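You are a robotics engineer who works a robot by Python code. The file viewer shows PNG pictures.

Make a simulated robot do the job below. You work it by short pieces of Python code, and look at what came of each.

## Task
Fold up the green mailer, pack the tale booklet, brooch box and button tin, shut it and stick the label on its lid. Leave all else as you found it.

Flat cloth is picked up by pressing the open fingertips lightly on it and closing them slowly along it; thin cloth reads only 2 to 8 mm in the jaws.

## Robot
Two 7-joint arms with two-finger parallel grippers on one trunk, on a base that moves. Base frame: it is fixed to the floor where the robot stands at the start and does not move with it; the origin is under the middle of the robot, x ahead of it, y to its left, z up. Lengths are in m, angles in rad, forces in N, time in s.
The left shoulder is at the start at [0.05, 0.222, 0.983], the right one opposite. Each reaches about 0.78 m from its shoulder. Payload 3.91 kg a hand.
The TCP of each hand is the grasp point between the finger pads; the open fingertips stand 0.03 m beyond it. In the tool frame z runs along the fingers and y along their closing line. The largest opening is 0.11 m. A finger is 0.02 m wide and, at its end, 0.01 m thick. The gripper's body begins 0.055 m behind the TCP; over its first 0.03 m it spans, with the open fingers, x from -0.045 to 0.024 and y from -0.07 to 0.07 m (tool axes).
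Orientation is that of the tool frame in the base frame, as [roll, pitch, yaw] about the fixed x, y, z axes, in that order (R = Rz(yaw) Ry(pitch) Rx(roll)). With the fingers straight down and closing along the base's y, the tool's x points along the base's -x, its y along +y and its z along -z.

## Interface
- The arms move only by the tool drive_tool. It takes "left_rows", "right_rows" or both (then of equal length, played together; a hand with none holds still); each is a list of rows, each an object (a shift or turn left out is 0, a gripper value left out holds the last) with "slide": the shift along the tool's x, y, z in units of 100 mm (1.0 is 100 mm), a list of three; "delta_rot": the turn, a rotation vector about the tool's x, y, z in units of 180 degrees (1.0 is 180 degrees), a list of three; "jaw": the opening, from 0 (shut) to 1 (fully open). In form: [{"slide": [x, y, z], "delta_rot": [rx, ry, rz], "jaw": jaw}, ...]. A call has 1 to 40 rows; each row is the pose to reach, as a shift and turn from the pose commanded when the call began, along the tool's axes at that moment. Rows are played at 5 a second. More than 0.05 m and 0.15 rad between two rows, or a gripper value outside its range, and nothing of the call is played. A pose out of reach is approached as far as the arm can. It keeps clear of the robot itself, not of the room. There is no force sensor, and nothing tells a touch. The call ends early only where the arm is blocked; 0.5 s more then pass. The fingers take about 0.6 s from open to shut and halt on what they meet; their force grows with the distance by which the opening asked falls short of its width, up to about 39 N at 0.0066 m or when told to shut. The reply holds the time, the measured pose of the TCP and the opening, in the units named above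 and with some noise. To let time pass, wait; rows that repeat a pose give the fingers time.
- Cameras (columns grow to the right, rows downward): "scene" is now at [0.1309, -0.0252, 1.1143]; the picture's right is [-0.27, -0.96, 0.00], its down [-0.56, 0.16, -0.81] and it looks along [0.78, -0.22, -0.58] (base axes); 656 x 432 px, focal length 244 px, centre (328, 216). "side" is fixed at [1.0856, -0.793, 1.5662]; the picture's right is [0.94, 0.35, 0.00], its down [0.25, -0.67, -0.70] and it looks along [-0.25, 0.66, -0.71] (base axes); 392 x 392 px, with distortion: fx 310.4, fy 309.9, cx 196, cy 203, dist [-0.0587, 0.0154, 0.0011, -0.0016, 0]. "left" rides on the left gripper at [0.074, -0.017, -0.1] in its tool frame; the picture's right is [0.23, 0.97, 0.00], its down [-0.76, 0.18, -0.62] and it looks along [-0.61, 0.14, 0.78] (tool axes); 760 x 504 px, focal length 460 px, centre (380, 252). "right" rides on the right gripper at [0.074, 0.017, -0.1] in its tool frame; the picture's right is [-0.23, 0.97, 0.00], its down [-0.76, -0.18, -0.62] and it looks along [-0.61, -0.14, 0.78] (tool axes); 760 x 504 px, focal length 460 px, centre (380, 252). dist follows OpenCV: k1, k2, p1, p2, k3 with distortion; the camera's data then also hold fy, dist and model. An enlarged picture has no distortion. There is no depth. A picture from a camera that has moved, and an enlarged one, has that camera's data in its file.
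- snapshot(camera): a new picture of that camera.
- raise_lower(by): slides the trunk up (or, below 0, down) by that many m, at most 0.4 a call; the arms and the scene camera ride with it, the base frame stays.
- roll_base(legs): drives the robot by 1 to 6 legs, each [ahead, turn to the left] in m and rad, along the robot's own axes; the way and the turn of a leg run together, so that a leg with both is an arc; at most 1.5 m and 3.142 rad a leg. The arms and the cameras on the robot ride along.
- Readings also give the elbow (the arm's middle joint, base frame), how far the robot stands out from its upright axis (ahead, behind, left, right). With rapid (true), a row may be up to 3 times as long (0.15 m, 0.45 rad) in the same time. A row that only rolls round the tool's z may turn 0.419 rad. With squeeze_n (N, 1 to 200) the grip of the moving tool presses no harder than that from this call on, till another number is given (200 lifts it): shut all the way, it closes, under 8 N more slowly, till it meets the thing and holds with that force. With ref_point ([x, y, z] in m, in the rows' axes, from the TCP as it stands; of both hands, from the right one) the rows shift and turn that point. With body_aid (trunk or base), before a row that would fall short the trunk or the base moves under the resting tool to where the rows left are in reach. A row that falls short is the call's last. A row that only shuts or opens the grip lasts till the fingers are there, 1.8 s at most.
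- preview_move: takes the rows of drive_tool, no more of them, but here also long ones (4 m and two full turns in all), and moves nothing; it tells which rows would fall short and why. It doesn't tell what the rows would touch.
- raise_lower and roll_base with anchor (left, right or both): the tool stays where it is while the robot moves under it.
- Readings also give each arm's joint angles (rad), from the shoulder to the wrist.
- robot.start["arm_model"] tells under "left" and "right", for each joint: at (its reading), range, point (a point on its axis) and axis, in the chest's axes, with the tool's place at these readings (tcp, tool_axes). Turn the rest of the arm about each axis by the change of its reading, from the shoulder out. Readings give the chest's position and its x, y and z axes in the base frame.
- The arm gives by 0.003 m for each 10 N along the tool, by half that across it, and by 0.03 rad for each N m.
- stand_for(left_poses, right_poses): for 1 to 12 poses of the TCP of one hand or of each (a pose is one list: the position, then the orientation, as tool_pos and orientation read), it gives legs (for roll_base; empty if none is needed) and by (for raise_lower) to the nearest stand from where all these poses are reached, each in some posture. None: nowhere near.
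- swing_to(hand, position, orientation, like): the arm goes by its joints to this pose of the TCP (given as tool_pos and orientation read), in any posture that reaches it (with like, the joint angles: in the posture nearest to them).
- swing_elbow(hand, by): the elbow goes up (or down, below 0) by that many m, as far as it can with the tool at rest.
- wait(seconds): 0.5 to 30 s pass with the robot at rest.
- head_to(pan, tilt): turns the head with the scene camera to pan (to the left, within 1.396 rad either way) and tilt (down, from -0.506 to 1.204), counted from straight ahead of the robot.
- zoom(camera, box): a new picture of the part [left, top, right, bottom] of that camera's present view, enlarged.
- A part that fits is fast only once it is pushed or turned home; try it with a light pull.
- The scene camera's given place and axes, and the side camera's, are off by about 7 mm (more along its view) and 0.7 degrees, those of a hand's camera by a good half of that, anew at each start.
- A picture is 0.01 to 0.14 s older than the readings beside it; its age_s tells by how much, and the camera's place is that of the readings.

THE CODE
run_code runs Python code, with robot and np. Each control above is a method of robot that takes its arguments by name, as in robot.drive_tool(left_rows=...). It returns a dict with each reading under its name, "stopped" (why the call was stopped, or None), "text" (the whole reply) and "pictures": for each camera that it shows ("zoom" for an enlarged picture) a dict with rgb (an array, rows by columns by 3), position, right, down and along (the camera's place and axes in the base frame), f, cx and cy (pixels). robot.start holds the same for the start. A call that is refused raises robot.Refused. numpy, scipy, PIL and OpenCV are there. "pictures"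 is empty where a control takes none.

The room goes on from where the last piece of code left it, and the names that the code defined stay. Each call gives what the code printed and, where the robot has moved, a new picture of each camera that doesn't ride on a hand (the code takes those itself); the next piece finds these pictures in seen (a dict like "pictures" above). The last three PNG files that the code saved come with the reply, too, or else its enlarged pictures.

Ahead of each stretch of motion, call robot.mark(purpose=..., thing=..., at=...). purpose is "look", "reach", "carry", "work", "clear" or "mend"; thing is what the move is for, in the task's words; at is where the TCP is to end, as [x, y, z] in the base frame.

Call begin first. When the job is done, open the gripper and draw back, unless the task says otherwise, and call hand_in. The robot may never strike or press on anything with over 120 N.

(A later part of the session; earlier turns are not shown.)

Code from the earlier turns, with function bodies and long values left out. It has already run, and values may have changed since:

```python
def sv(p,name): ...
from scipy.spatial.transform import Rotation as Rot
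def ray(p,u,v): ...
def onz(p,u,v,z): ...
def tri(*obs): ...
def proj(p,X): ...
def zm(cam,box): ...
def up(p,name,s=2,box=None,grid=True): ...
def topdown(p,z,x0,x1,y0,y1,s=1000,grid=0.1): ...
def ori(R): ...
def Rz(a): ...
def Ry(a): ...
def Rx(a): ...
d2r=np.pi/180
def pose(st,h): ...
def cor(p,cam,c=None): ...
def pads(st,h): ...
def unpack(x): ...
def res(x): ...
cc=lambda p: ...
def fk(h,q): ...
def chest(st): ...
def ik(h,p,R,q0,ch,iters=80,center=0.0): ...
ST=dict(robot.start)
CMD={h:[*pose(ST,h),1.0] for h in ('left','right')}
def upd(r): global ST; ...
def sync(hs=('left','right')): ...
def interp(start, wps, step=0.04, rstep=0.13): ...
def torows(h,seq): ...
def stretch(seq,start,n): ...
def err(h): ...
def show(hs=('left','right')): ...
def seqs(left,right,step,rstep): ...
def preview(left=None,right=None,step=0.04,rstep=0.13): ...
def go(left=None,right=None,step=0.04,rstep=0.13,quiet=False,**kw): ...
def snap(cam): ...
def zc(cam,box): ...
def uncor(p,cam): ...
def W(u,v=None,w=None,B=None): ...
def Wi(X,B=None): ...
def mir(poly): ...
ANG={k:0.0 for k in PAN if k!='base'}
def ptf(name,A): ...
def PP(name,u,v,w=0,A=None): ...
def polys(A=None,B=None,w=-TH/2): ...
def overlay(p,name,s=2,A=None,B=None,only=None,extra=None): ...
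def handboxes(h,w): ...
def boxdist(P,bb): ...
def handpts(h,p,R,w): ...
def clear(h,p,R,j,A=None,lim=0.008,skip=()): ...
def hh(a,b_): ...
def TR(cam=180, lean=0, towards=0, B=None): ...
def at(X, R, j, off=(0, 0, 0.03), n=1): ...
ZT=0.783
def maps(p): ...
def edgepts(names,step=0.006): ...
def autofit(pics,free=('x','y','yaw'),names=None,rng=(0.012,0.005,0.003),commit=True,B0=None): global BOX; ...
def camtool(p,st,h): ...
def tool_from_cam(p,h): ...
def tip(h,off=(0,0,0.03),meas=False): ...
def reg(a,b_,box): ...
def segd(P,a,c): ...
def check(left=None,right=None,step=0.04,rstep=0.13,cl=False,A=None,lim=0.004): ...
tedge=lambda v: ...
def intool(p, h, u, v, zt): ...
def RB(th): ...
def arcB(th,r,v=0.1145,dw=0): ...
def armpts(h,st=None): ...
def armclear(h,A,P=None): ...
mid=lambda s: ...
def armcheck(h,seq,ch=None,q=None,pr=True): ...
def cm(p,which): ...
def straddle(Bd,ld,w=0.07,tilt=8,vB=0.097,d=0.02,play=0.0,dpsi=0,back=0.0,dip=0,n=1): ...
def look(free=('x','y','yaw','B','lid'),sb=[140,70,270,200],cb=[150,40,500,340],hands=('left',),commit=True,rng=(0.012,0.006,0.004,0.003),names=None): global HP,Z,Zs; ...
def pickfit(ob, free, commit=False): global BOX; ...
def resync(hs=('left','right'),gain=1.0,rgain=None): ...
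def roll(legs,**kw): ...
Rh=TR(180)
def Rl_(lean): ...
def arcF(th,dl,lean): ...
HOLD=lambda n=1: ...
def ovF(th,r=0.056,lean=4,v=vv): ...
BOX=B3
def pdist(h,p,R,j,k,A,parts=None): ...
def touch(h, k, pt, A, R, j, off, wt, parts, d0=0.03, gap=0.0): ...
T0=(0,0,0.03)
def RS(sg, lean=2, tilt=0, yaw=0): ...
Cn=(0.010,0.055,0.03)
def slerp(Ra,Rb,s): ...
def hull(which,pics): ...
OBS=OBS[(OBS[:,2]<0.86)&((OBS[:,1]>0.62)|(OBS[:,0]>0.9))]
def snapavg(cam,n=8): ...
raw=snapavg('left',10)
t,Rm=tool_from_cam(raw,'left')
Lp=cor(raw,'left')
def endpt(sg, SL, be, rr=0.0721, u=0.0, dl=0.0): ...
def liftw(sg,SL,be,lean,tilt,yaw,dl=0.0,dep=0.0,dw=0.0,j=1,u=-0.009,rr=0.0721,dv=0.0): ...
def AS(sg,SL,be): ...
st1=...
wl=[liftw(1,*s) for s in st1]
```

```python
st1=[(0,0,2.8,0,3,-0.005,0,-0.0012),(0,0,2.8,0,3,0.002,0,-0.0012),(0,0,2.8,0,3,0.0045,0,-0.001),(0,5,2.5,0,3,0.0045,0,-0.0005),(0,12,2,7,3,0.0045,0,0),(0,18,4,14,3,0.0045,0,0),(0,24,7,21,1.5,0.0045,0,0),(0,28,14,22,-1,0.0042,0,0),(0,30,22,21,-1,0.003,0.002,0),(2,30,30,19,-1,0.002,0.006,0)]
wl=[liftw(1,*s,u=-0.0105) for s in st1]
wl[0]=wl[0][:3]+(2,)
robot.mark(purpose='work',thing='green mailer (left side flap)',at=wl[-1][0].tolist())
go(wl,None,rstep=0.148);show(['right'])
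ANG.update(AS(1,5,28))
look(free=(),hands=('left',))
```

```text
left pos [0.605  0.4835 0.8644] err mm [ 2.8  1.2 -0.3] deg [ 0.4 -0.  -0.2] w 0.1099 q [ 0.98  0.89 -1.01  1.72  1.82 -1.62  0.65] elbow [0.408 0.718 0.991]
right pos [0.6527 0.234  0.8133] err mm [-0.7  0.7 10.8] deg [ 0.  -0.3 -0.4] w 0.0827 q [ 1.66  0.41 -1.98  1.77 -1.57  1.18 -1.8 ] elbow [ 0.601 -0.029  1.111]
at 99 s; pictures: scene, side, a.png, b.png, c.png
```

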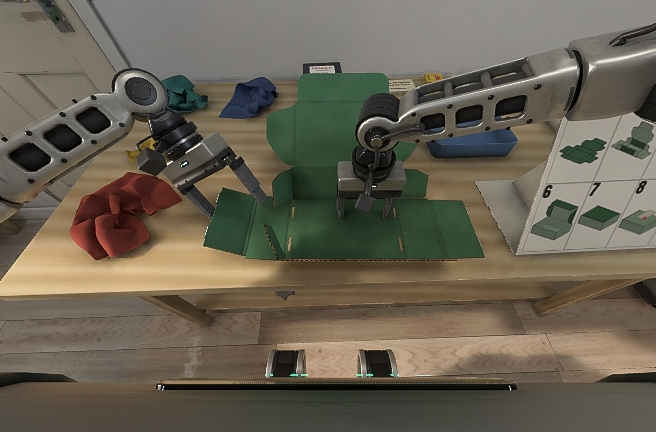

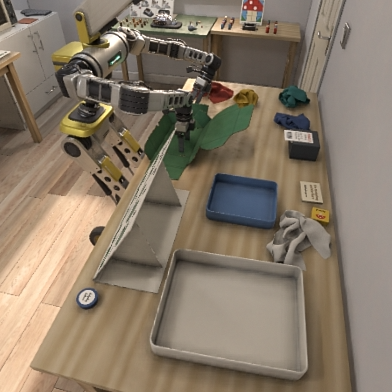

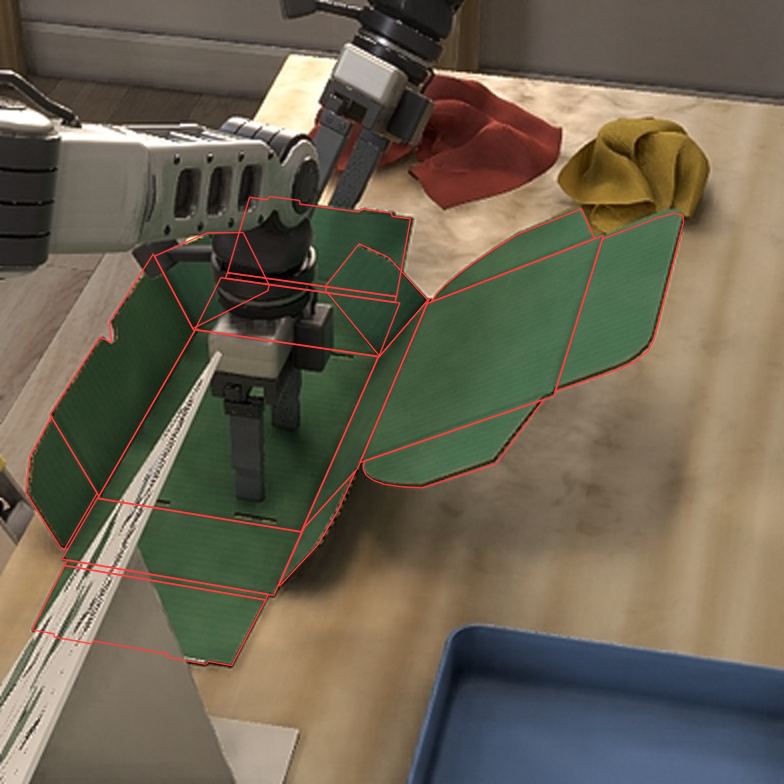

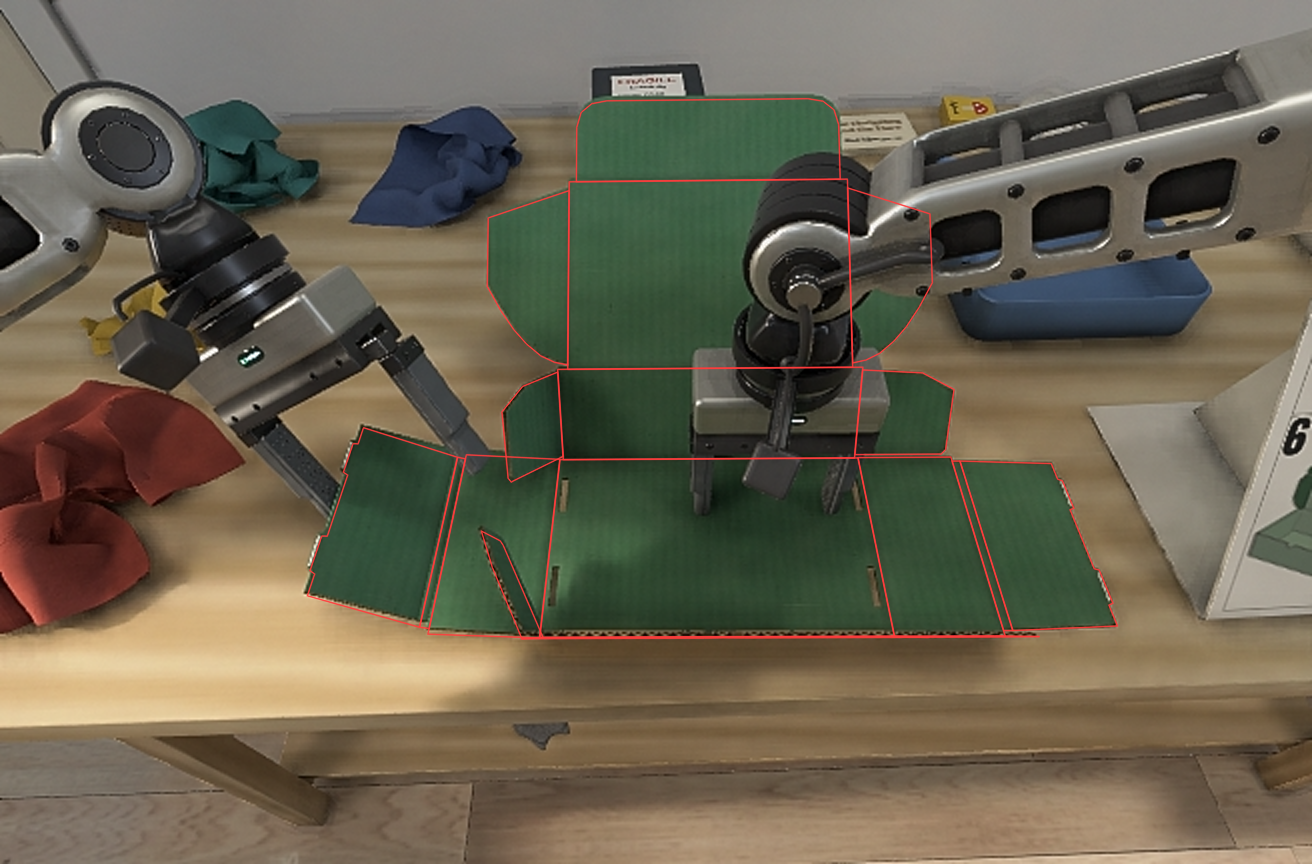

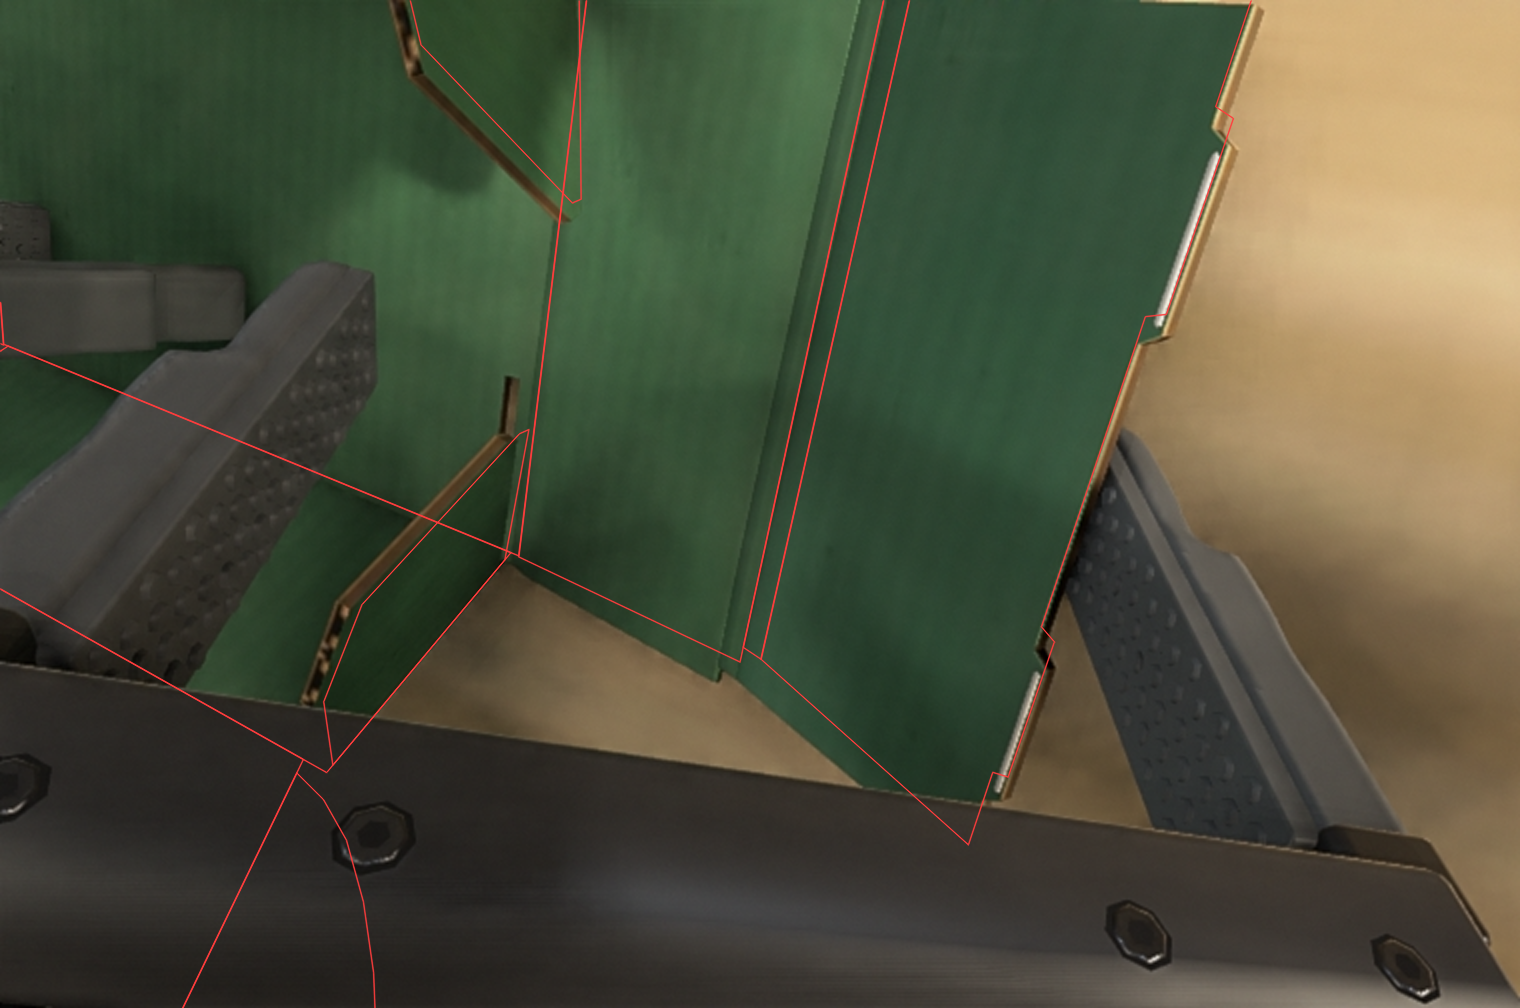

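```python
def tipw(sg,th,lean,j,r=0.087,u=0.0,gap=0.0):
    o=0.00125+gap
    X=np.array([u,sg*(0.1157+r*np.cos(th*d2r)+o*np.sin(th*d2r)),-0.00125+r*np.sin(th*d2r)-o*np.cos(th*d2r)])
    return at(W(X),RS(sg,lean),j,(0,sg*0.055*j,0.03))
st2=[(8,28,37,14,0,0,0.018,0),(14,25,43,7,0,0,0.036,0),(18,22,45,0,0,0,0.060,0)]
w2=[liftw(1,*s,u=-0.0105) for s in st2]
st3=[(32,45,1),(46,45,1),(60,45,0.95),(75,46,0.85),(88,48,0.75),(100,50,0.68),(112,52,0.66)]
w3=[tipw(1,*s) for s in st3]
for s,w in zip(st2,w2): print(s[:3],Wi(w[0]+w[1]@np.array(Cn)).round(4),clear('left',*w[:3],A=AS(1,*s[:2]),lim=0.008),Wi(handpts('left',w[0],w[1],0.11))[:,2].min().round(4))
for s,w in zip(st3,w3):
    be=14 if s[0]<35 else 6 if s[0]<70 else 20;A=AS(1,s[0]-be*0.14,be);A.update(eFL=max(65,s[0]+5),eBL=max(65,s[0]+5))
    print(s,clear('left',*w[:3],A=A,lim=0.008),clear('right',*CMD['right'],A=A,lim=0.02,skip=('base',)))
check(w2+w3)
```

```text
(8, 28, 37) [-0.0105  0.238   0.0362] [('IL', 'tip+', -0.1), ('IL', 'fin+', 0.2)] 0.0259
(14, 25, 43) [-0.0105  0.2205  0.0349] [('IL', 'tip+', 1.9), ('IL', 'fin+', -0.1)] 0.0259
(18, 22, 45) [-0.0105  0.2004  0.0248] [('IL', 'tip+', 3.1), ('IL', 'fin+', -0.0)] 0.0174
(32, 45, 1) [('IL', 'tip+', -0.3), ('IL', 'fin+', -1.0)] []
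(46, 45, 1) [('brL', 'tip+', 8.0), ('IL', 'tip+', 0.1), ('IL', 'fin+', 2.8)] []
(60, 45, 0.95) [('brL', 'tip+', 7.8), ('IL', 'tip+', 0.2)] []
(75, 46, 0.85) [('brL', 'tip+', 6.0), ('IL', 'tip+', 0.2)] []
(88, 48, 0.75) [('SL', 'tip+', 8.0), ('brL', 'tip+', 4.2), ('IL', 'tip+', 0.2)] []
(100, 50, 0.68) [('SL', 'tip+', 5.6), ('brL', 'tip+', 2.1), ('IL', 'tip+', 0.2)] []
(112, 52, 0.66) [('SL', 'tip+', 4.0), ('brL', 'tip+', -0.1), ('IL', 'tip+', -0.1)] [('IL', 'body', 19.2)]
left ik err 0.0000 board: arm 0.503 hand 0.349  joint margin 0.45  things 0.053 q [ 0.84  0.84 -0.93  2.05  1.69 -1.05  0.92] elbow [0.399 0.71  0.964]
hand-hand (15.0, 'body')
12 rows: every row is in reach
at 99 s; pictures: scene, side
```

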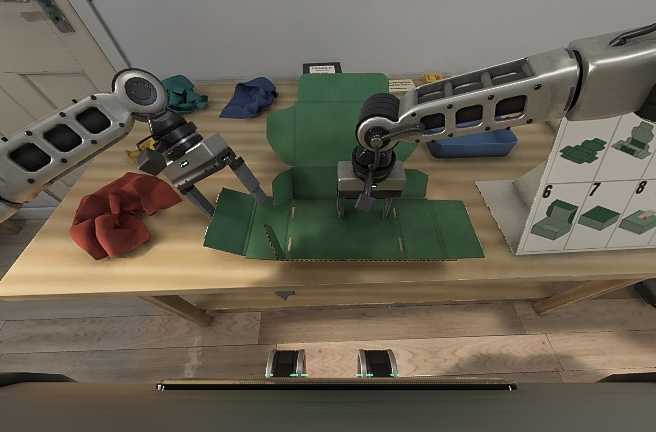

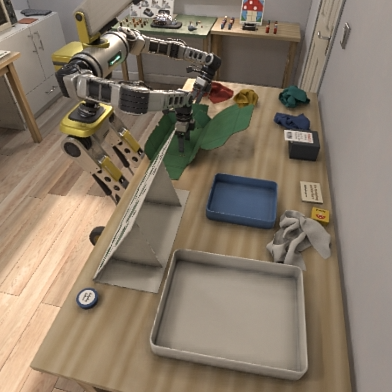

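```python
robot.mark(purpose='work',thing='green mailer (left side flap)',at=w3[-1][0].tolist())
go(w2+w3[:5],None,rstep=0.148)
ANG.update(AS(1,86,12));ANG.update(eFL=86,eBL=86)
look(free=(),hands=('left',))
```

```text
left pos [0.6045 0.3847 0.9196] err mm [-1.2  0.2  0.2] deg [-0.  -0.1 -0. ] w 0.0829 q [ 0.88  0.92 -0.92  2.07  1.73 -1.12  0.92] elbow [0.39  0.726 0.983]
at 102 s; pictures: scene, side, a.png, b.png, c.png
```

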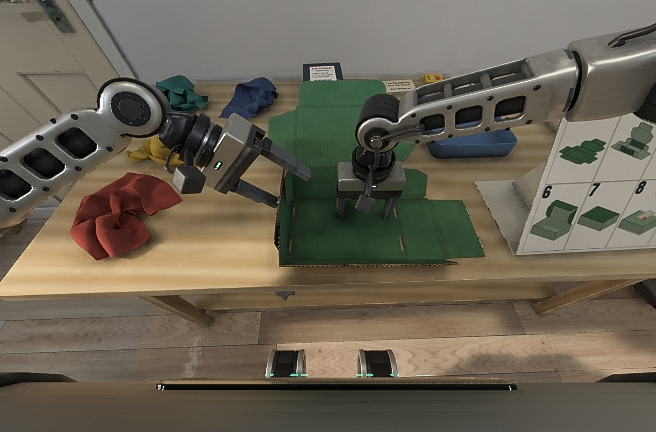

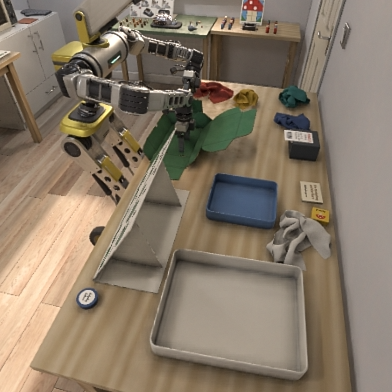

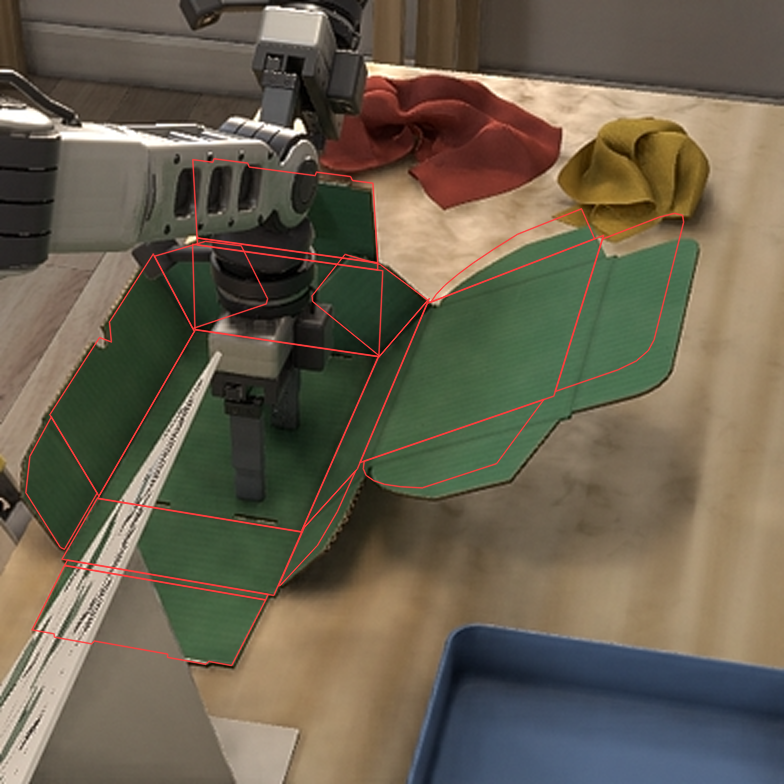

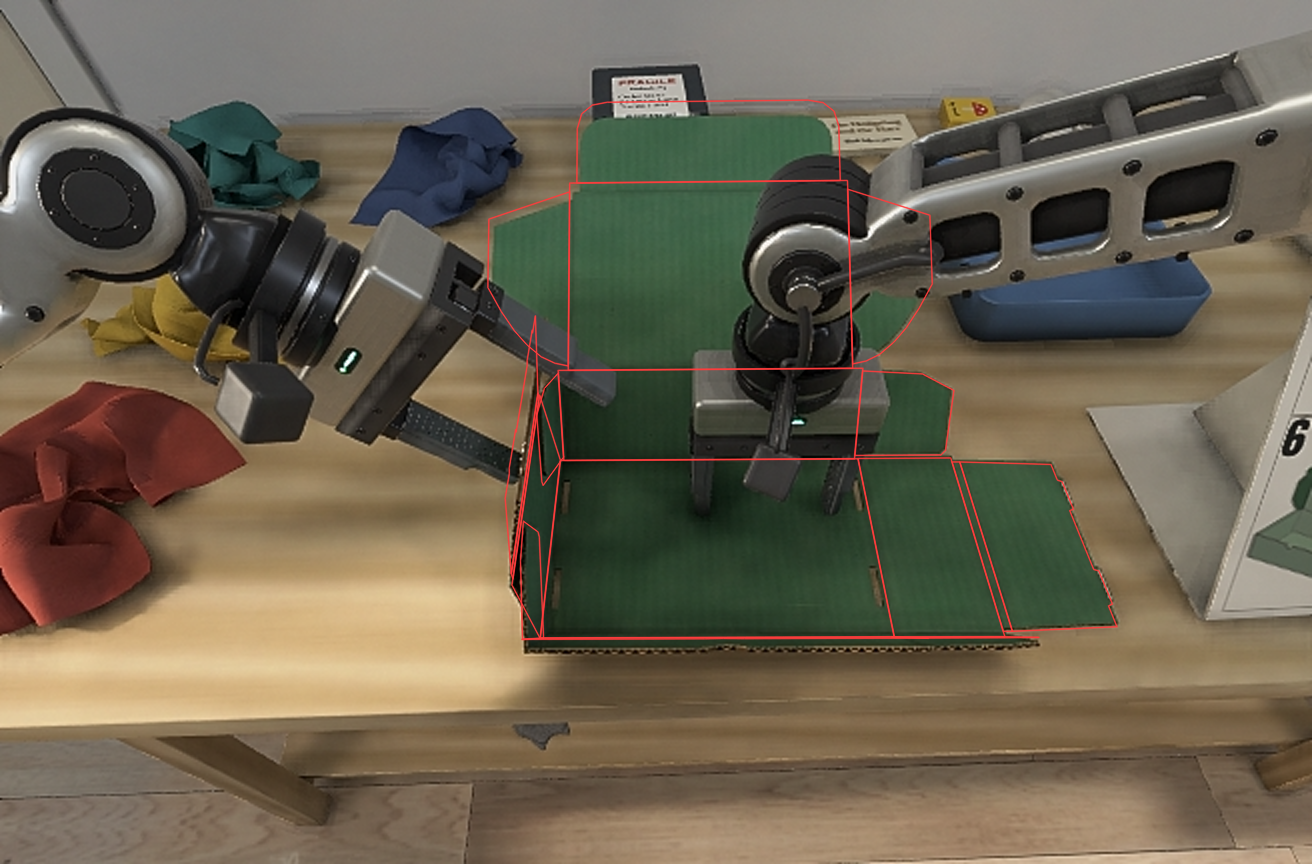

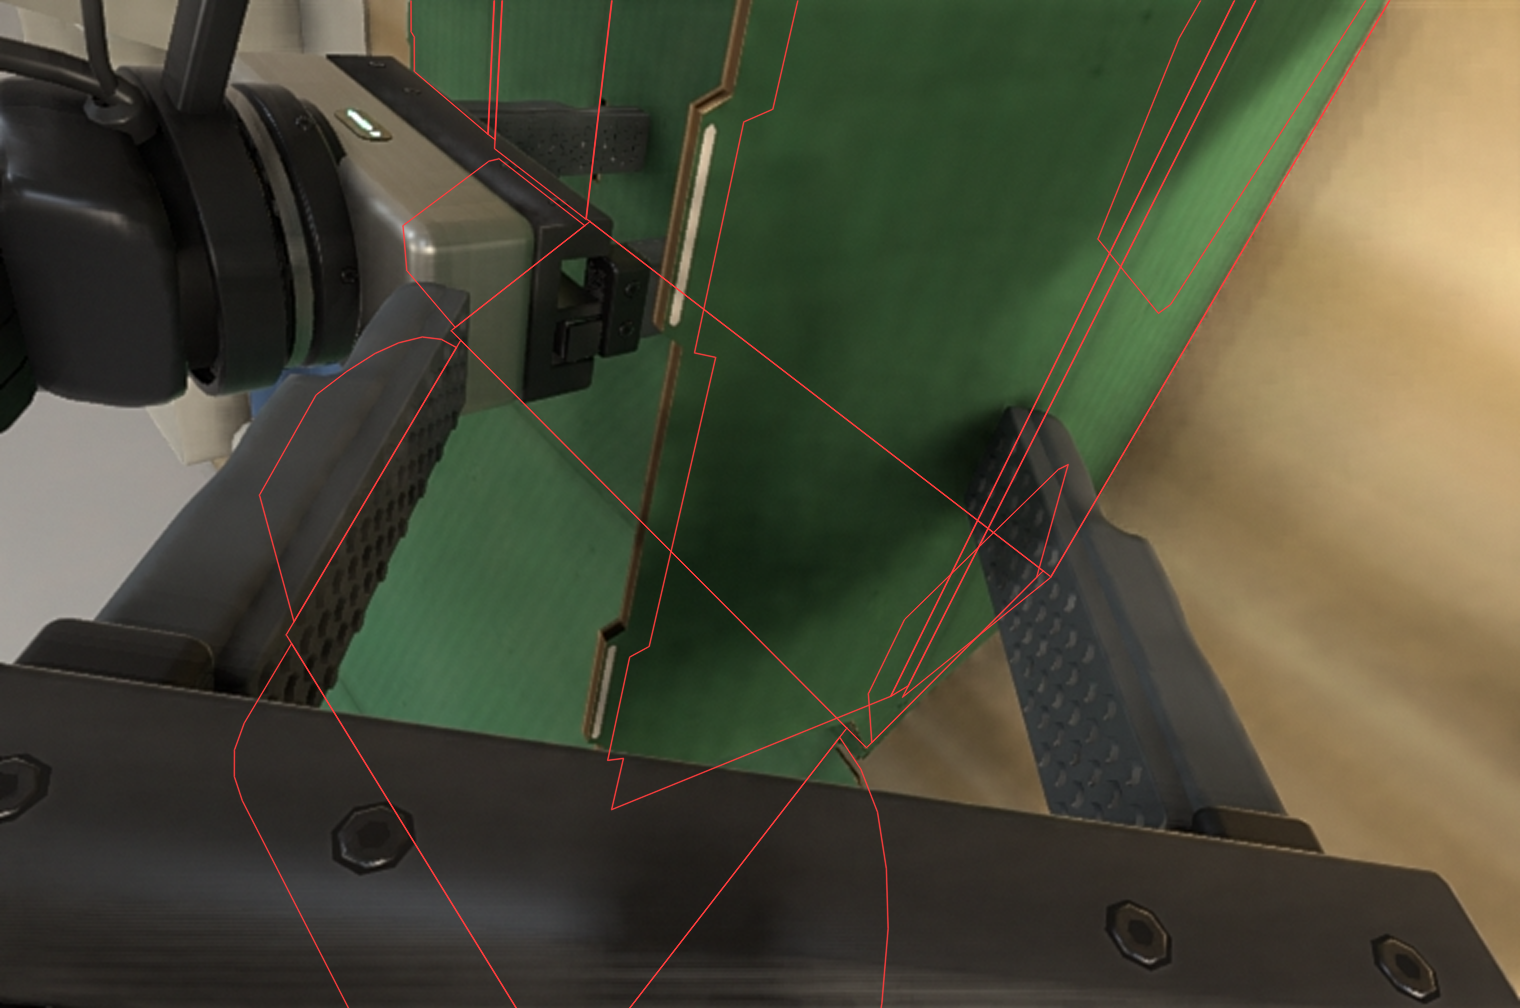

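```python
go([tipw(1,98,50,0.70),tipw(1,108,51,0.68)],None)
ANG.update(AS(1,105,24));ANG.update(eFL=110,eBL=110,F=50,B=44)
look(free=('F','B','lid'),hands=('left',),rng=(0.02,0.012,0.006,0.004))
```

```text
left pos [0.6087 0.3599 0.9133] err mm [0.1 0.1 0.5] deg [ 0.1 -0.3 -0.1] w 0.0751 q [ 0.86  0.86 -0.94  2.05  1.69 -1.07  0.93] elbow [0.401 0.715 0.968]
n [214, 229, 51] med mm 0.8 B [0.619  0.2706 0.1157] deg 6.63 {'F': np.float64(61.1), 'B': np.float64(51.1), 'lid': np.float64(-25.1)}
at 103 s; pictures: scene, side, a.png, b.png, c.png
```

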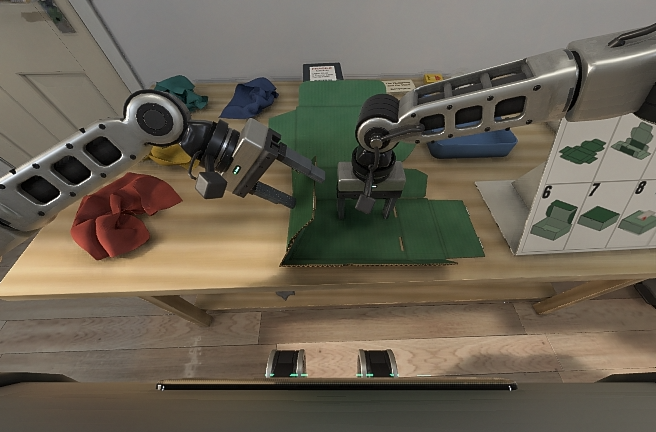

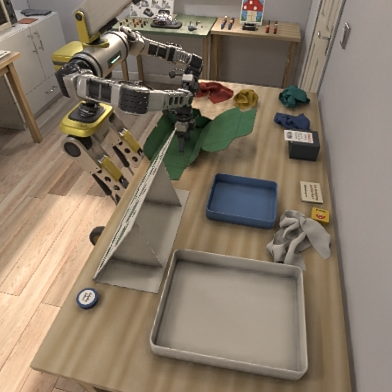

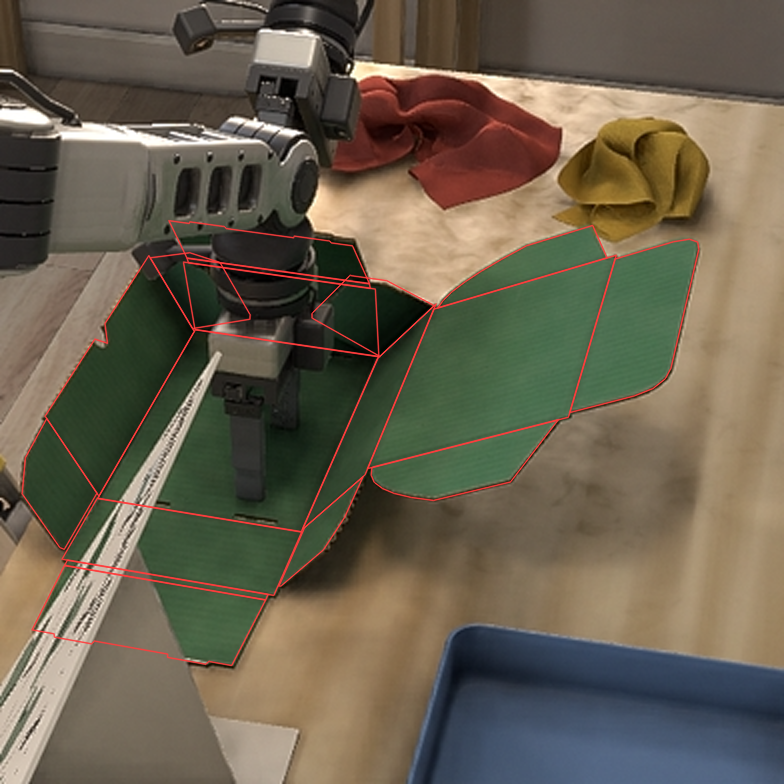

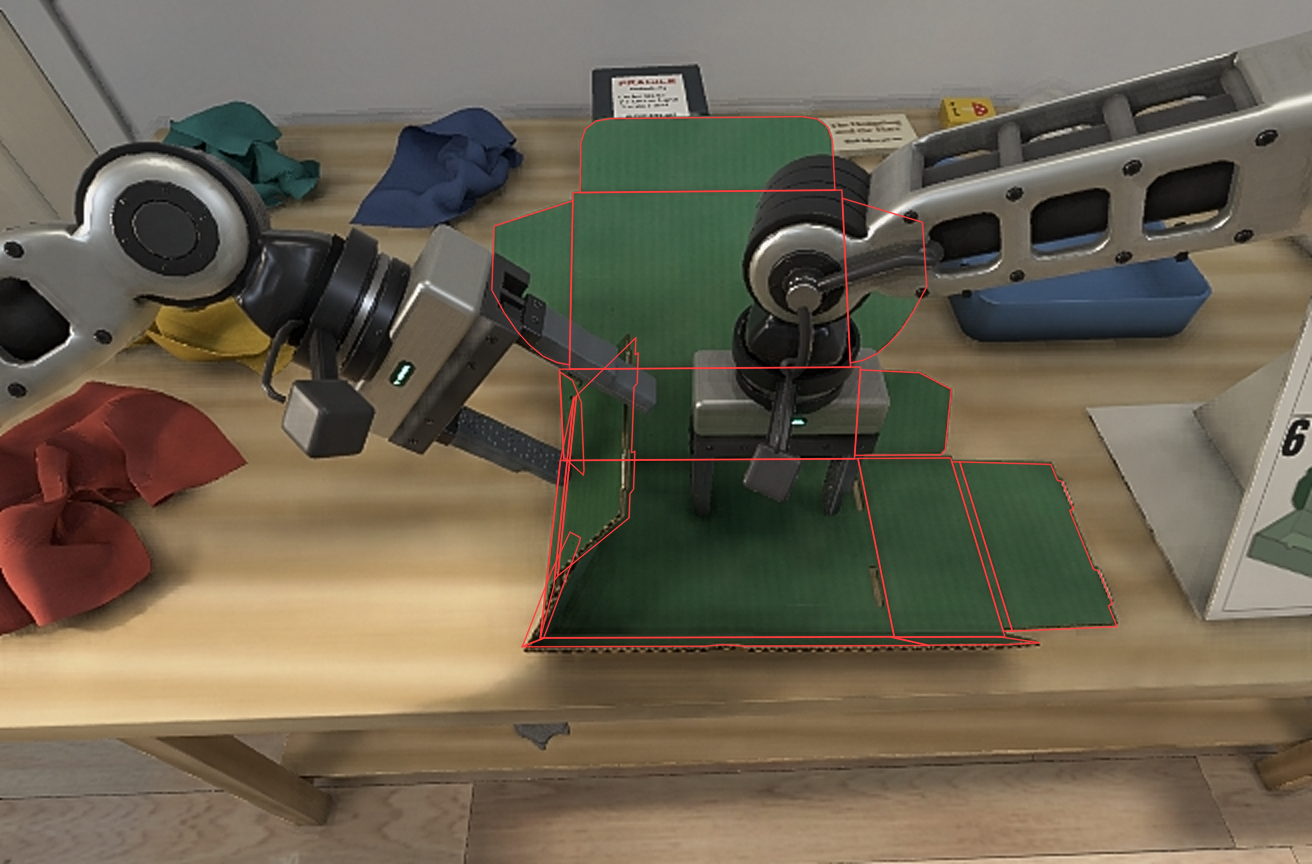

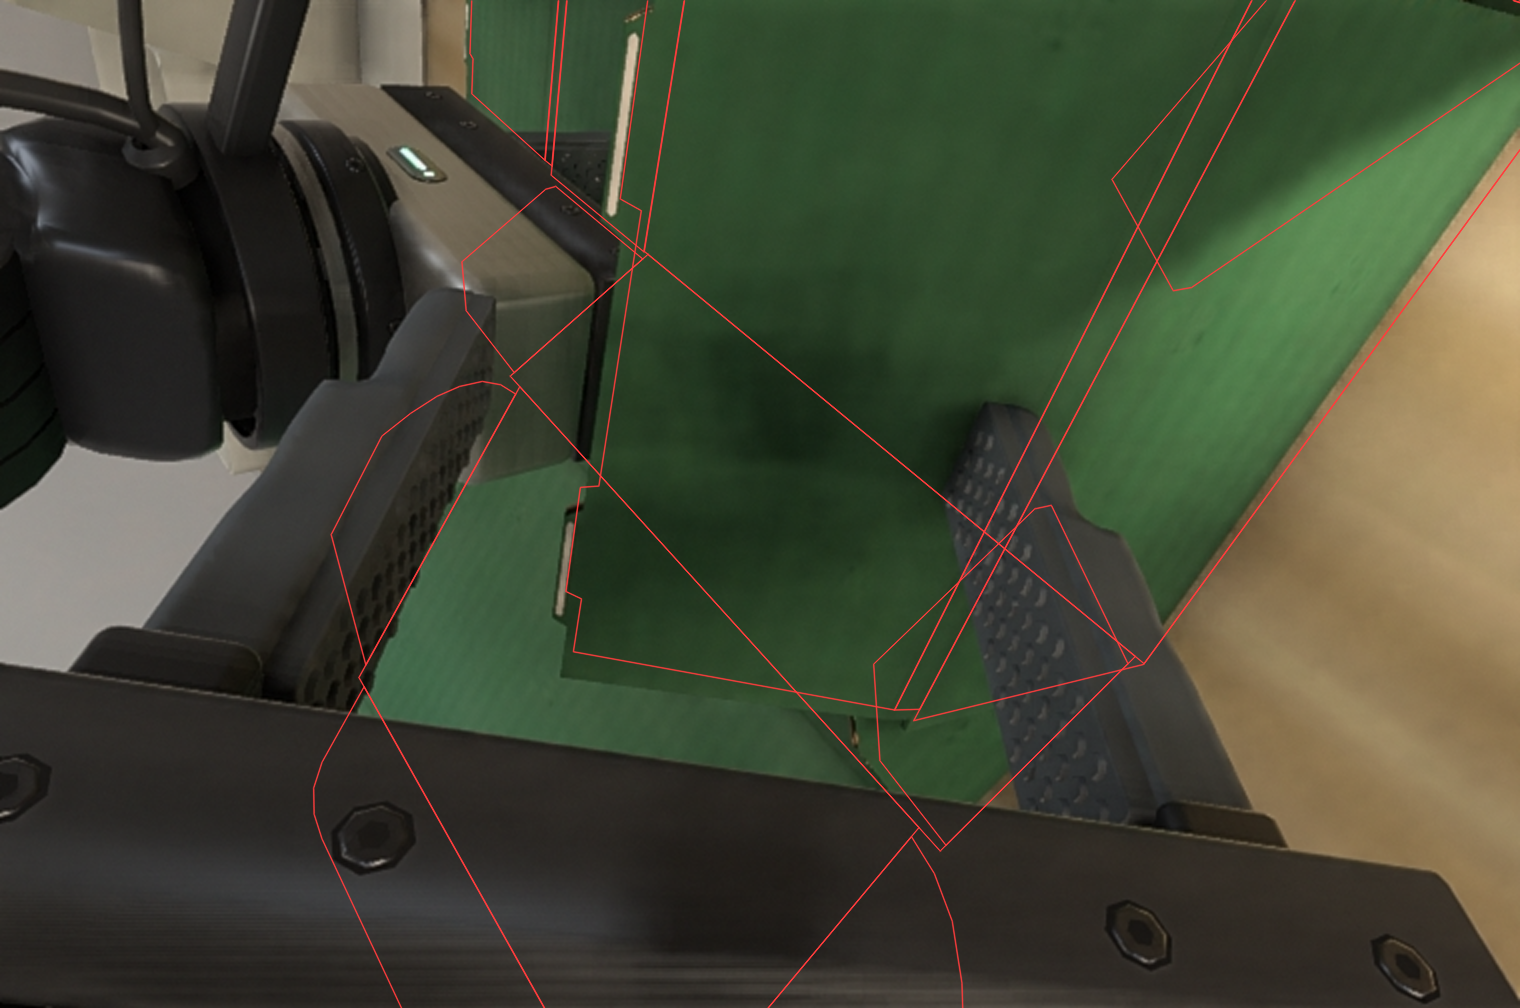

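```python
Arest={**AS(1,58,2),'eFL':66,'eBL':66,'F':64,'B':56,'lid':-26}
wl1=[tipw(1,92,49,0.72),tipw(1,74,45,0.8),tipw(1,55,40,0.85)]
wl2=[at(W(0.003,0.205,0.118),RS(1,30),0.8,(0,0.044,0.03)),at(W(0.010,0.200,0.155),RS(1,16),0.72,(0,0.04,0.03)),at(W(0.02,0.150,0.155),RS(1,5),0.7,(0,0.0385,0.03)),at(W(0.028,0.058,0.11),RS(1,0),0.7,T0),at(W(0.03,0.050,0.06),RS(1,0),0.7,T0),at(W(0.03,0.048,0.012),RS(1,0),0.7,T0)]
Rr=RS(-1,6)
wr2=[at(W(0.028,-0.045,0.02),Rh,0.7,T0),at(W(-0.01,-0.09,0.072),RS(-1,2),0.4,T0),at(W(-0.07,-0.135,0.088),RS(-1,4),0.1,T0),at(W(-0.118,-0.158,0.075),Rr,0,T0),at(W(-0.124,-0.163,0.034),Rr,0,T0)]
check(wl1);
sv={h:list(CMD[h]) for h in CMD};CMD['left']=list(wl1[-1][:3])
S_,n_=seqs(wl2,wr2,0.045,0.145);print(n_,[round(hh(a,b)[0]) for a,b in zip(S_['left'],S_['right'])])
for h in S_:
    for i,s in enumerate(S_[h]):
        c=clear(h,*s,A=Arest,lim=0.008)
        if c: print(h,i,c)
    q=armcheck(h,S_[h])
CMD.update(sv)
RF=[];RBk=[]
for ph,Fa in [(15,70),(38,74),(62,74),(86,72),(108,68),(128,64)]:
    A={'F':Fa,'eFR':ph};w=touch('right','eFR',(-0.125,-0.113-0.048),A,Rr,0,T0,0.032,('tip-','fin-','tip+','fin+'));RF.append(w)
    print(ph,Wi(w[0]+w[1]@np.array(T0)).round(4),hh(wl2[-1][:3],w[:3]))
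for ph,Ba in [(0,55),(12,62),(35,67),(60,68),(85,65),(108,60),(128,55)]:
    A={'B':Ba,'eBR':ph,'eFR':65};w=touch('right','eBR',(0.128,-0.113-0.05),A,Rr,0,T0,0.04,('tip-','fin-','tip+','fin+'),gap=0.004 if ph==0 else 0);RBk.append(w)
    print(ph,Wi(w[0]+w[1]@np.array(T0)).round(4),[c for c in clear('right',*w[:3],A=A,lim=0.012) if c[0]!='eBR'],hh(wl2[-1][:3],w[:3]))
q=armcheck('right',RF,q=q)
for w in [at(W(0.05,-0.2,0.042),Rr,0,T0),at(W(0.125,-0.205,0.042),Rr,0,T0)]+RBk[:3]: q=armcheck('right',[w],q=q)
```

```text
left ik err 0.0000 board: arm 0.522 hand 0.371  joint margin 0.45  things 0.110 q [ 0.91  0.98 -0.94  2.06  1.7  -1.22  0.91] elbow [0.381 0.735 0.995]
hand-hand (37.4, 'body')
3 rows: every row is in reach
12 [83, 109, 122, 135, 125, 115, 102, 91, 103, 110, 116, 119]
left ik err 0.0002 board: arm 0.313 hand 0.299  joint margin 0.16  things 0.102 q [ 1.22  0.31 -1.42  1.67  1.25 -1.64  1.33] elbow [0.524 0.584 1.001]
right 10 [('eFR', 'tip+', 5.7), ('eFR', 'tip-', 6.0)]
right ik err 0.0100 board: arm 0.095 hand 0.122  joint margin 0.03  things 0.332 q [ 1.86  1.09 -2.18  2.48 -1.73  1.15 -1.77] elbow [ 0.489 -0.197  1.128]
15 [-0.0997 -0.1648  0.032 ] (118.8, 'body')
38 [-0.0759 -0.1634  0.032 ] (105.3, 'body')
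62 [-0.0565 -0.152   0.032 ] (87.4, 'body')
86 [-0.0459 -0.1313  0.032 ] (64.6, 'body')
108 [-0.0466 -0.114   0.032 ] (48.3, 'body')
128 [-0.0509 -0.1006  0.032 ] (38.2, 'body')
0 [ 0.1284 -0.163   0.04  ] [('DR', 'tip+', 9.7), ('DR', 'fin+', 3.7)] (101.8, 'body')
12 [ 0.1087 -0.1662  0.04  ] [] (99.3, 'body')
35 [ 0.0856 -0.1664  0.04  ] [] (97.6, 'rail')
60 [ 0.0634 -0.1543  0.04  ] [] (85.5, 'rail')
85 [ 0.0534 -0.1323  0.04  ] [] (63.5, 'rail')
108 [ 0.0554 -0.1149  0.04  ] [] (46.1, 'rail')
128 [ 0.0599 -0.1029  0.04  ] [] (34.1, 'rail')
right ik err 0.0000 board: arm 0.117 hand 0.094  joint margin 0.08  things 0.409 q [ 1.81  0.76 -2.07  2.22 -1.62  1.09 -1.72] elbow [ 0.556 -0.125  1.14 ]
right ik err 0.0000 board: arm 0.035 hand 0.036  joint margin 0.48  things 0.456 q [ 1.83  0.92 -2.08  1.84 -1.42  1.16 -2.3 ] elbow [ 0.527 -0.162  1.136]
right ik err 0.0000 board: arm 0.002 hand 0.039  joint margin 0.50  things 0.412 q [ 1.75  0.75 -2.03  1.47 -1.3   1.19 -2.51] elbow [ 0.56  -0.121  1.13 ]
right ik err 0.0000 board: arm 0.027 hand 0.080  joint margin 0.54  things 0.377 q [ 1.74  0.65 -2.02  1.46 -1.3   1.18 -2.42] elbow [ 0.575 -0.095  1.13 ]
right ik err 0.0000 board: arm 0.030 hand 0.077  joint margin 0.53  things 0.392 q [ 1.76  0.7  -2.04  1.56 -1.33  1.16 -2.37] elbow [ 0.567 -0.109  1.134]
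right ik err 0.0000 board: arm 0.039 hand 0.071  joint margin 0.51  things 0.408 q [ 1.79  0.75 -2.06  1.68 -1.36  1.15 -2.3 ] elbow [ 0.558 -0.122  1.137]
at 103 s; pictures: scene, side
```

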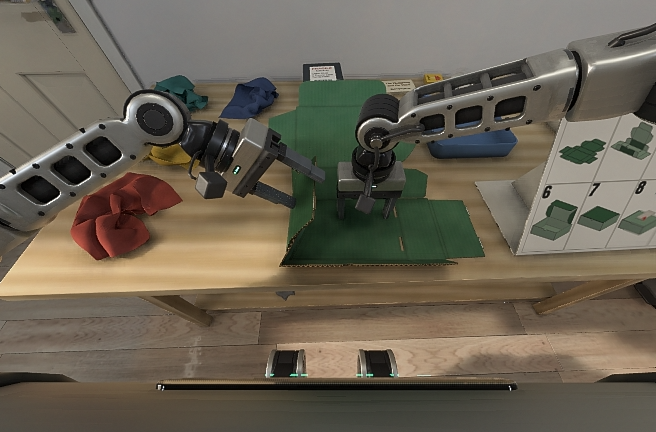

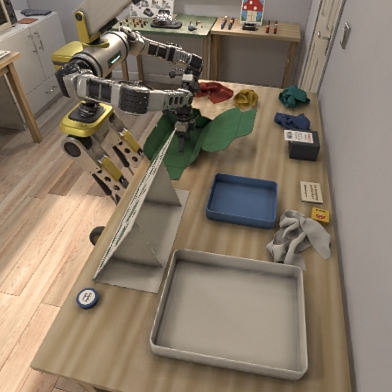

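```python
q0=np.array(ST['right_joint angles'])
print('front');q=armcheck('right',[at(W(-0.05,-0.1,0.08),RS(-1,0,5),0,T0),at(W(-0.128,-0.163,0.034),RS(-1,0,10),0,T0)])
print('back');q=armcheck('right',[at(W(-0.05,-0.1,0.03),RS(-1,2,0),0,T0),at(W(0.05,-0.165,0.06),RS(-1,0,-6),0,T0),at(W(0.128,-0.17,0.07),RS(-1,0,-10),0,T0),at(W(0.128,-0.17,0.04),RS(-1,0,-10),0,T0)],q=q)
def liftw(sg,SL,be,lean,tilt,yaw,dl=0.0,dep=0.0,dw=0.0,j=1,u=-0.009,rr=0.0721,dv=0.0,ts=1):
    # ts=+1: pivot on the near corner, tilting away from the robot; -1: on the far corner, tilting toward it
    R=RS(sg,lean,ts*tilt,ts*yaw);X=endpt(sg,SL,be,rr,u,dl)+[0,sg*dv,dw]
    dn=Rz(-BOX[2])@RS(sg,lean,0,0)[:,2]
    return at(W(X+dn*dep),R,j,(ts*0.010,sg*0.055*j,0.03))
for ts in (1,-1):
    print('ts',ts);qq=q.copy()
    for s in [st1[0]]+st1[5::2]+st2:
        qq=armcheck('right',[liftw(-1,*s,u=-0.0105*ts,ts=ts)],q=qq)
    for s in st3[::2]: qq=armcheck('right',[tipw(-1,*s)],q=qq)
```

```text
front
right ik err 0.0000 board: arm 0.132 hand 0.122  joint margin 0.12  things 0.405 q [ 1.79  0.97 -2.08  2.39 -1.55  1.29 -1.78] elbow [ 0.518 -0.173  1.126]
back
right ik err 0.0001 board: arm 0.046 hand 0.082  joint margin 0.31  things 0.385 q [ 1.74  0.7  -2.    1.65 -1.61  1.14 -2.18] elbow [ 0.567 -0.11   1.129]
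ts 1
right ik err 0.0000 board: arm 0.048 hand 0.029  joint margin 0.47  things 0.484 q [ 1.73  1.01 -2.1   2.01 -1.63  1.14 -2.11] elbow [ 0.511 -0.181  1.113]
right ik err 0.0000 board: arm 0.027 hand 0.037  joint margin 0.52  things 0.463 q [ 1.73  0.89 -2.05  1.8  -1.3   1.31 -2.29] elbow [ 0.536 -0.155  1.118]
right ik err 0.0000 board: arm -0.000 hand 0.015  joint margin 0.43  things 0.469 q [ 1.69  0.9  -1.99  1.67 -1.09  1.4  -2.57] elbow [ 0.534 -0.158  1.112]
right ik err 0.0002 board: arm -0.039 hand -0.034  joint margin 0.20  things 0.493 q [ 1.64  1.06 -1.91  1.67 -0.94  1.34 -2.8 ] elbow [ 0.502 -0.189  1.1  ]
right ik err 0.0000 board: arm -0.034 hand -0.034  joint margin 0.14  things 0.493 q [ 1.61  1.14 -1.87  1.72 -0.88  1.25 -2.86] elbow [ 0.482 -0.205  1.096]
right ik err 0.0000 board: arm -0.014 hand -0.023  joint margin 0.11  things 0.486 q [ 1.57  1.23 -1.85  1.82 -0.85  1.09 -2.89] elbow [ 0.46  -0.219  1.091]
right ik err 0.0000 board: arm 0.003 hand -0.011  joint margin 0.14  things 0.470 q [ 1.54  1.28 -1.86  1.93 -0.91  0.9  -2.86] elbow [ 0.447 -0.225  1.087]
right ik err 0.0000 board: arm 0.012 hand -0.002  joint margin 0.21  things 0.462 q [ 1.58  1.27 -1.85  1.96 -0.92  0.91 -2.79] elbow [ 0.449 -0.224  1.092]
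right ik err 0.0000 board: arm 0.032 hand 0.020  joint margin 0.36  things 0.440 q [ 1.65  1.23 -1.82  2.02 -0.94  0.9  -2.65] elbow [ 0.461 -0.218  1.1  ]
right ik err 0.0000 board: arm 0.044 hand 0.027  joint margin 0.39  things 0.420 q [ 1.63  1.17 -1.82  2.04 -0.93  0.82 -2.61] elbow [ 0.476 -0.209  1.099]
right ik err 0.0000 board: arm 0.050 hand 0.026  joint margin 0.36  things 0.394 q [ 1.57  1.11 -1.81  2.04 -0.9   0.72 -2.64] elbow [ 0.491 -0.198  1.091]
ts -1
right ik err 0.0001 board: arm 0.051 hand 0.028  joint margin 0.46  things 0.491 q [ 1.73  1.02 -2.1   2.03 -1.64  1.14 -2.2 ] elbow [ 0.509 -0.183  1.113]
right ik err 0.0000 board: arm 0.093 hand 0.038  joint margin 0.27  things 0.486 q [ 1.77  1.12 -2.12  2.25 -1.95  1.06 -1.97] elbow [ 0.484 -0.203  1.115]
right ik err 0.0000 board: arm 0.099 hand 0.031  joint margin 0.18  things 0.487 q [ 1.76  1.29 -2.1   2.33 -2.05  0.91 -1.89] elbow [ 0.442 -0.228  1.105]
right ik err 0.0000 board: arm 0.073 hand 0.009  joint margin 0.28  things 0.495 q [ 1.79  1.45 -2.09  2.23 -1.6   0.72 -2.31] elbow [ 0.4   -0.245  1.098]
right ik err 0.0000 board: arm 0.058 hand 0.005  joint margin 0.37  things 0.495 q [ 1.78  1.44 -2.08  2.14 -1.27  0.73 -2.6 ] elbow [ 0.401 -0.244  1.098]
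right ik err 0.0000 board: arm 0.032 hand -0.001  joint margin 0.19  things 0.488 q [ 1.75  1.37 -2.06  2.03 -0.98  0.79 -2.81] elbow [ 0.421 -0.237  1.1  ]
right ik err 0.0000 board: arm 0.002 hand -0.012  joint margin 0.10  things 0.470 q [ 1.7   1.26 -2.05  1.93 -0.84  0.86 -2.9 ] elbow [ 0.452 -0.223  1.101]
right ik err 0.0000 board: arm 0.012 hand -0.002  joint margin 0.17  things 0.462 q [ 1.75  1.25 -2.04  1.96 -0.85  0.87 -2.83] elbow [ 0.453 -0.222  1.107]
right ik err 0.0000 board: arm 0.032 hand 0.020  joint margin 0.31  things 0.440 q [ 1.81  1.2  -2.02  2.02 -0.87  0.85 -2.7 ] elbow [ 0.464 -0.215  1.117]
right ik err 0.0000 board: arm 0.044 hand 0.027  joint margin 0.33  things 0.420 q [ 1.79  1.15 -2.    2.04 -0.84  0.77 -2.67] elbow [ 0.479 -0.206  1.118]
right ik err 0.0000 board: arm 0.050 hand 0.026  joint margin 0.29  things 0.394 q [ 1.71  1.08 -1.99  2.04 -0.8   0.66 -2.71] elbow [ 0.495 -0.194  1.11 ]
at 103 s; pictures: none, as the robot has not moved
```

```python
def tipw(sg,th,lean,j,r=0.087,u=0.0,gap=0.0,tilt=0,cx=0):
    o=0.00125+gap
    X=np.array([u,sg*(0.1157+r*np.cos(th*d2r)+o*np.sin(th*d2r)),-0.00125+r*np.sin(th*d2r)-o*np.cos(th*d2r)])
    return at(W(X),RS(sg,lean,tilt),j,(cx,sg*0.055*j,0.03))
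qq=q.copy()
for s,u in [(st1[0],0.0105),(st1[7],0.0105),((2,30,30,22,-1,0.002,0.006,0),0.012),((8,28,36,22,0,0,0.018,0),0.016),((14,25,41,22,0,0,0.036,0),0.023),((18,22,43,22,0,0,0.058,0),0.031)]:
    w=liftw(-1,*s,u=u,ts=-1);qq=armcheck('right',[w],q=qq);print('   ',clear('right',*w[:3],A={**Arest,'eFR':65,'eBR':65,**AS(-1,*s[:2])},lim=0.008))
for s,ti,u in zip(st3,(22,20,17,14,11,8,8),(0.011,0.011,0.011,0.011,0.011,0.011,0.011)):
    w=tipw(-1,*s,u=u,tilt=-ti,cx=0.010);qq=armcheck('right',[w],q=qq);print('   ',hh(wl2[-1][:3],w[:3]),clear('right',*w[:3],A={**Arest,'eFR':max(65,s[0]),'eBR':max(65,s[0]),**AS(-1,s[0]-2,12)},lim=0.008))
```

```text
right ik err 0.0001 board: arm 0.051 hand 0.028  joint margin 0.46  things 0.491 q [ 1.73  1.02 -2.1   2.03 -1.64  1.14 -2.2 ] elbow [ 0.509 -0.183  1.113]
    [('eFR', 'fin+', 3.8), ('SR', 'tip+', 1.7), ('IR', 'tip-', 3.9)]
right ik err 0.0000 board: arm 0.099 hand 0.031  joint margin 0.18  things 0.487 q [ 1.76  1.29 -2.1   2.33 -2.05  0.91 -1.89] elbow [ 0.442 -0.228  1.105]
    [('IR', 'tip-', -4.0)]
right ik err 0.0000 board: arm 0.080 hand 0.011  joint margin 0.25  things 0.494 q [ 1.77  1.47 -2.09  2.26 -1.7   0.68 -2.24] elbow [ 0.395 -0.246  1.096]
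    [('IR', 'tip-', -1.7), ('IR', 'fin-', 5.8)]
right ik err 0.0001 board: arm 0.074 hand 0.009  joint margin 0.28  things 0.492 q [ 1.76  1.49 -2.09  2.23 -1.53  0.6  -2.4 ] elbow [ 0.388 -0.248  1.094]
    [('IR', 'tip-', -0.2), ('IR', 'fin-', -0.2)]
right ik err 0.0000 board: arm 0.064 hand 0.013  joint margin 0.32  things 0.481 q [ 1.73  1.45 -2.1   2.19 -1.4   0.52 -2.48] elbow [ 0.398 -0.245  1.095]
    [('IR', 'tip-', 2.3), ('IR', 'fin-', -0.1)]
right ik err 0.0000 board: arm 0.052 hand 0.015  joint margin 0.35  things 0.464 q [ 1.7   1.38 -2.11  2.17 -1.4   0.43 -2.46] elbow [ 0.418 -0.238  1.095]
    [('IR', 'tip-', 4.5), ('IR', 'fin-', -0.0), ('IR', 'rail', 2.9)]
right ik err 0.0000 board: arm 0.063 hand 0.025  joint margin 0.31  things 0.462 q [ 1.74  1.41 -2.08  2.2  -1.35  0.47 -2.45] elbow [ 0.411 -0.241  1.098]
    (88.9, 'tip+') [('brR', 'tip-', 7.9), ('IR', 'tip-', -1.9), ('IR', 'fin-', -3.6)]
right ik err 0.0000 board: arm 0.068 hand 0.037  joint margin 0.31  things 0.451 q [ 1.78  1.37 -2.05  2.21 -1.32  0.53 -2.4 ] elbow [ 0.421 -0.237  1.103]
    (75.8, 'tip+') [('brR', 'tip-', 7.8), ('IR', 'tip-', 0.1), ('IR', 'fin-', 4.1)]
right ik err 0.0000 board: arm 0.068 hand 0.047  joint margin 0.32  things 0.440 q [ 1.8   1.31 -2.03  2.19 -1.26  0.58 -2.39] elbow [ 0.436 -0.23   1.109]
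    (63.0, 'tip+') [('brR', 'tip-', 7.3), ('IR', 'tip-', 0.7)]
right ik err 0.0000 board: arm 0.065 hand 0.050  joint margin 0.35  things 0.429 q [ 1.8   1.25 -2.    2.16 -1.19  0.6  -2.41] elbow [ 0.452 -0.222  1.113]
    (51.2, 'tip+') [('brR', 'tip-', 6.1), ('IR', 'tip-', 1.3)]
right ik err 0.0000 board: arm 0.059 hand 0.046  joint margin 0.39  things 0.419 q [ 1.76  1.2  -1.98  2.12 -1.08  0.6  -2.48] elbow [ 0.466 -0.214  1.112]
    (41.9, 'tip+') [('brR', 'tip-', 4.5), ('IR', 'tip-', 1.0)]
right ik err 0.0000 board: arm 0.053 hand 0.038  joint margin 0.44  things 0.408 q [ 1.71  1.15 -1.95  2.08 -0.99  0.6  -2.56] elbow [ 0.48  -0.206  1.109]
    (31.1, 'tip+') [('SR', 'tip-', 6.0), ('brR', 'tip-', 2.6), ('IR', 'tip-', 0.6)]
right ik err 0.0000 board: arm 0.057 hand 0.038  joint margin 0.44  things 0.394 q [ 1.68  1.11 -1.95  2.07 -0.98  0.54 -2.57] elbow [ 0.489 -0.199  1.105]
    (17.4, 'tip+') [('SR', 'tip-', 4.1), ('brR', 'tip-', 0.5), ('IR', 'tip-', 0.1)]
at 103 s; pictures: none, as the robot has not moved
```

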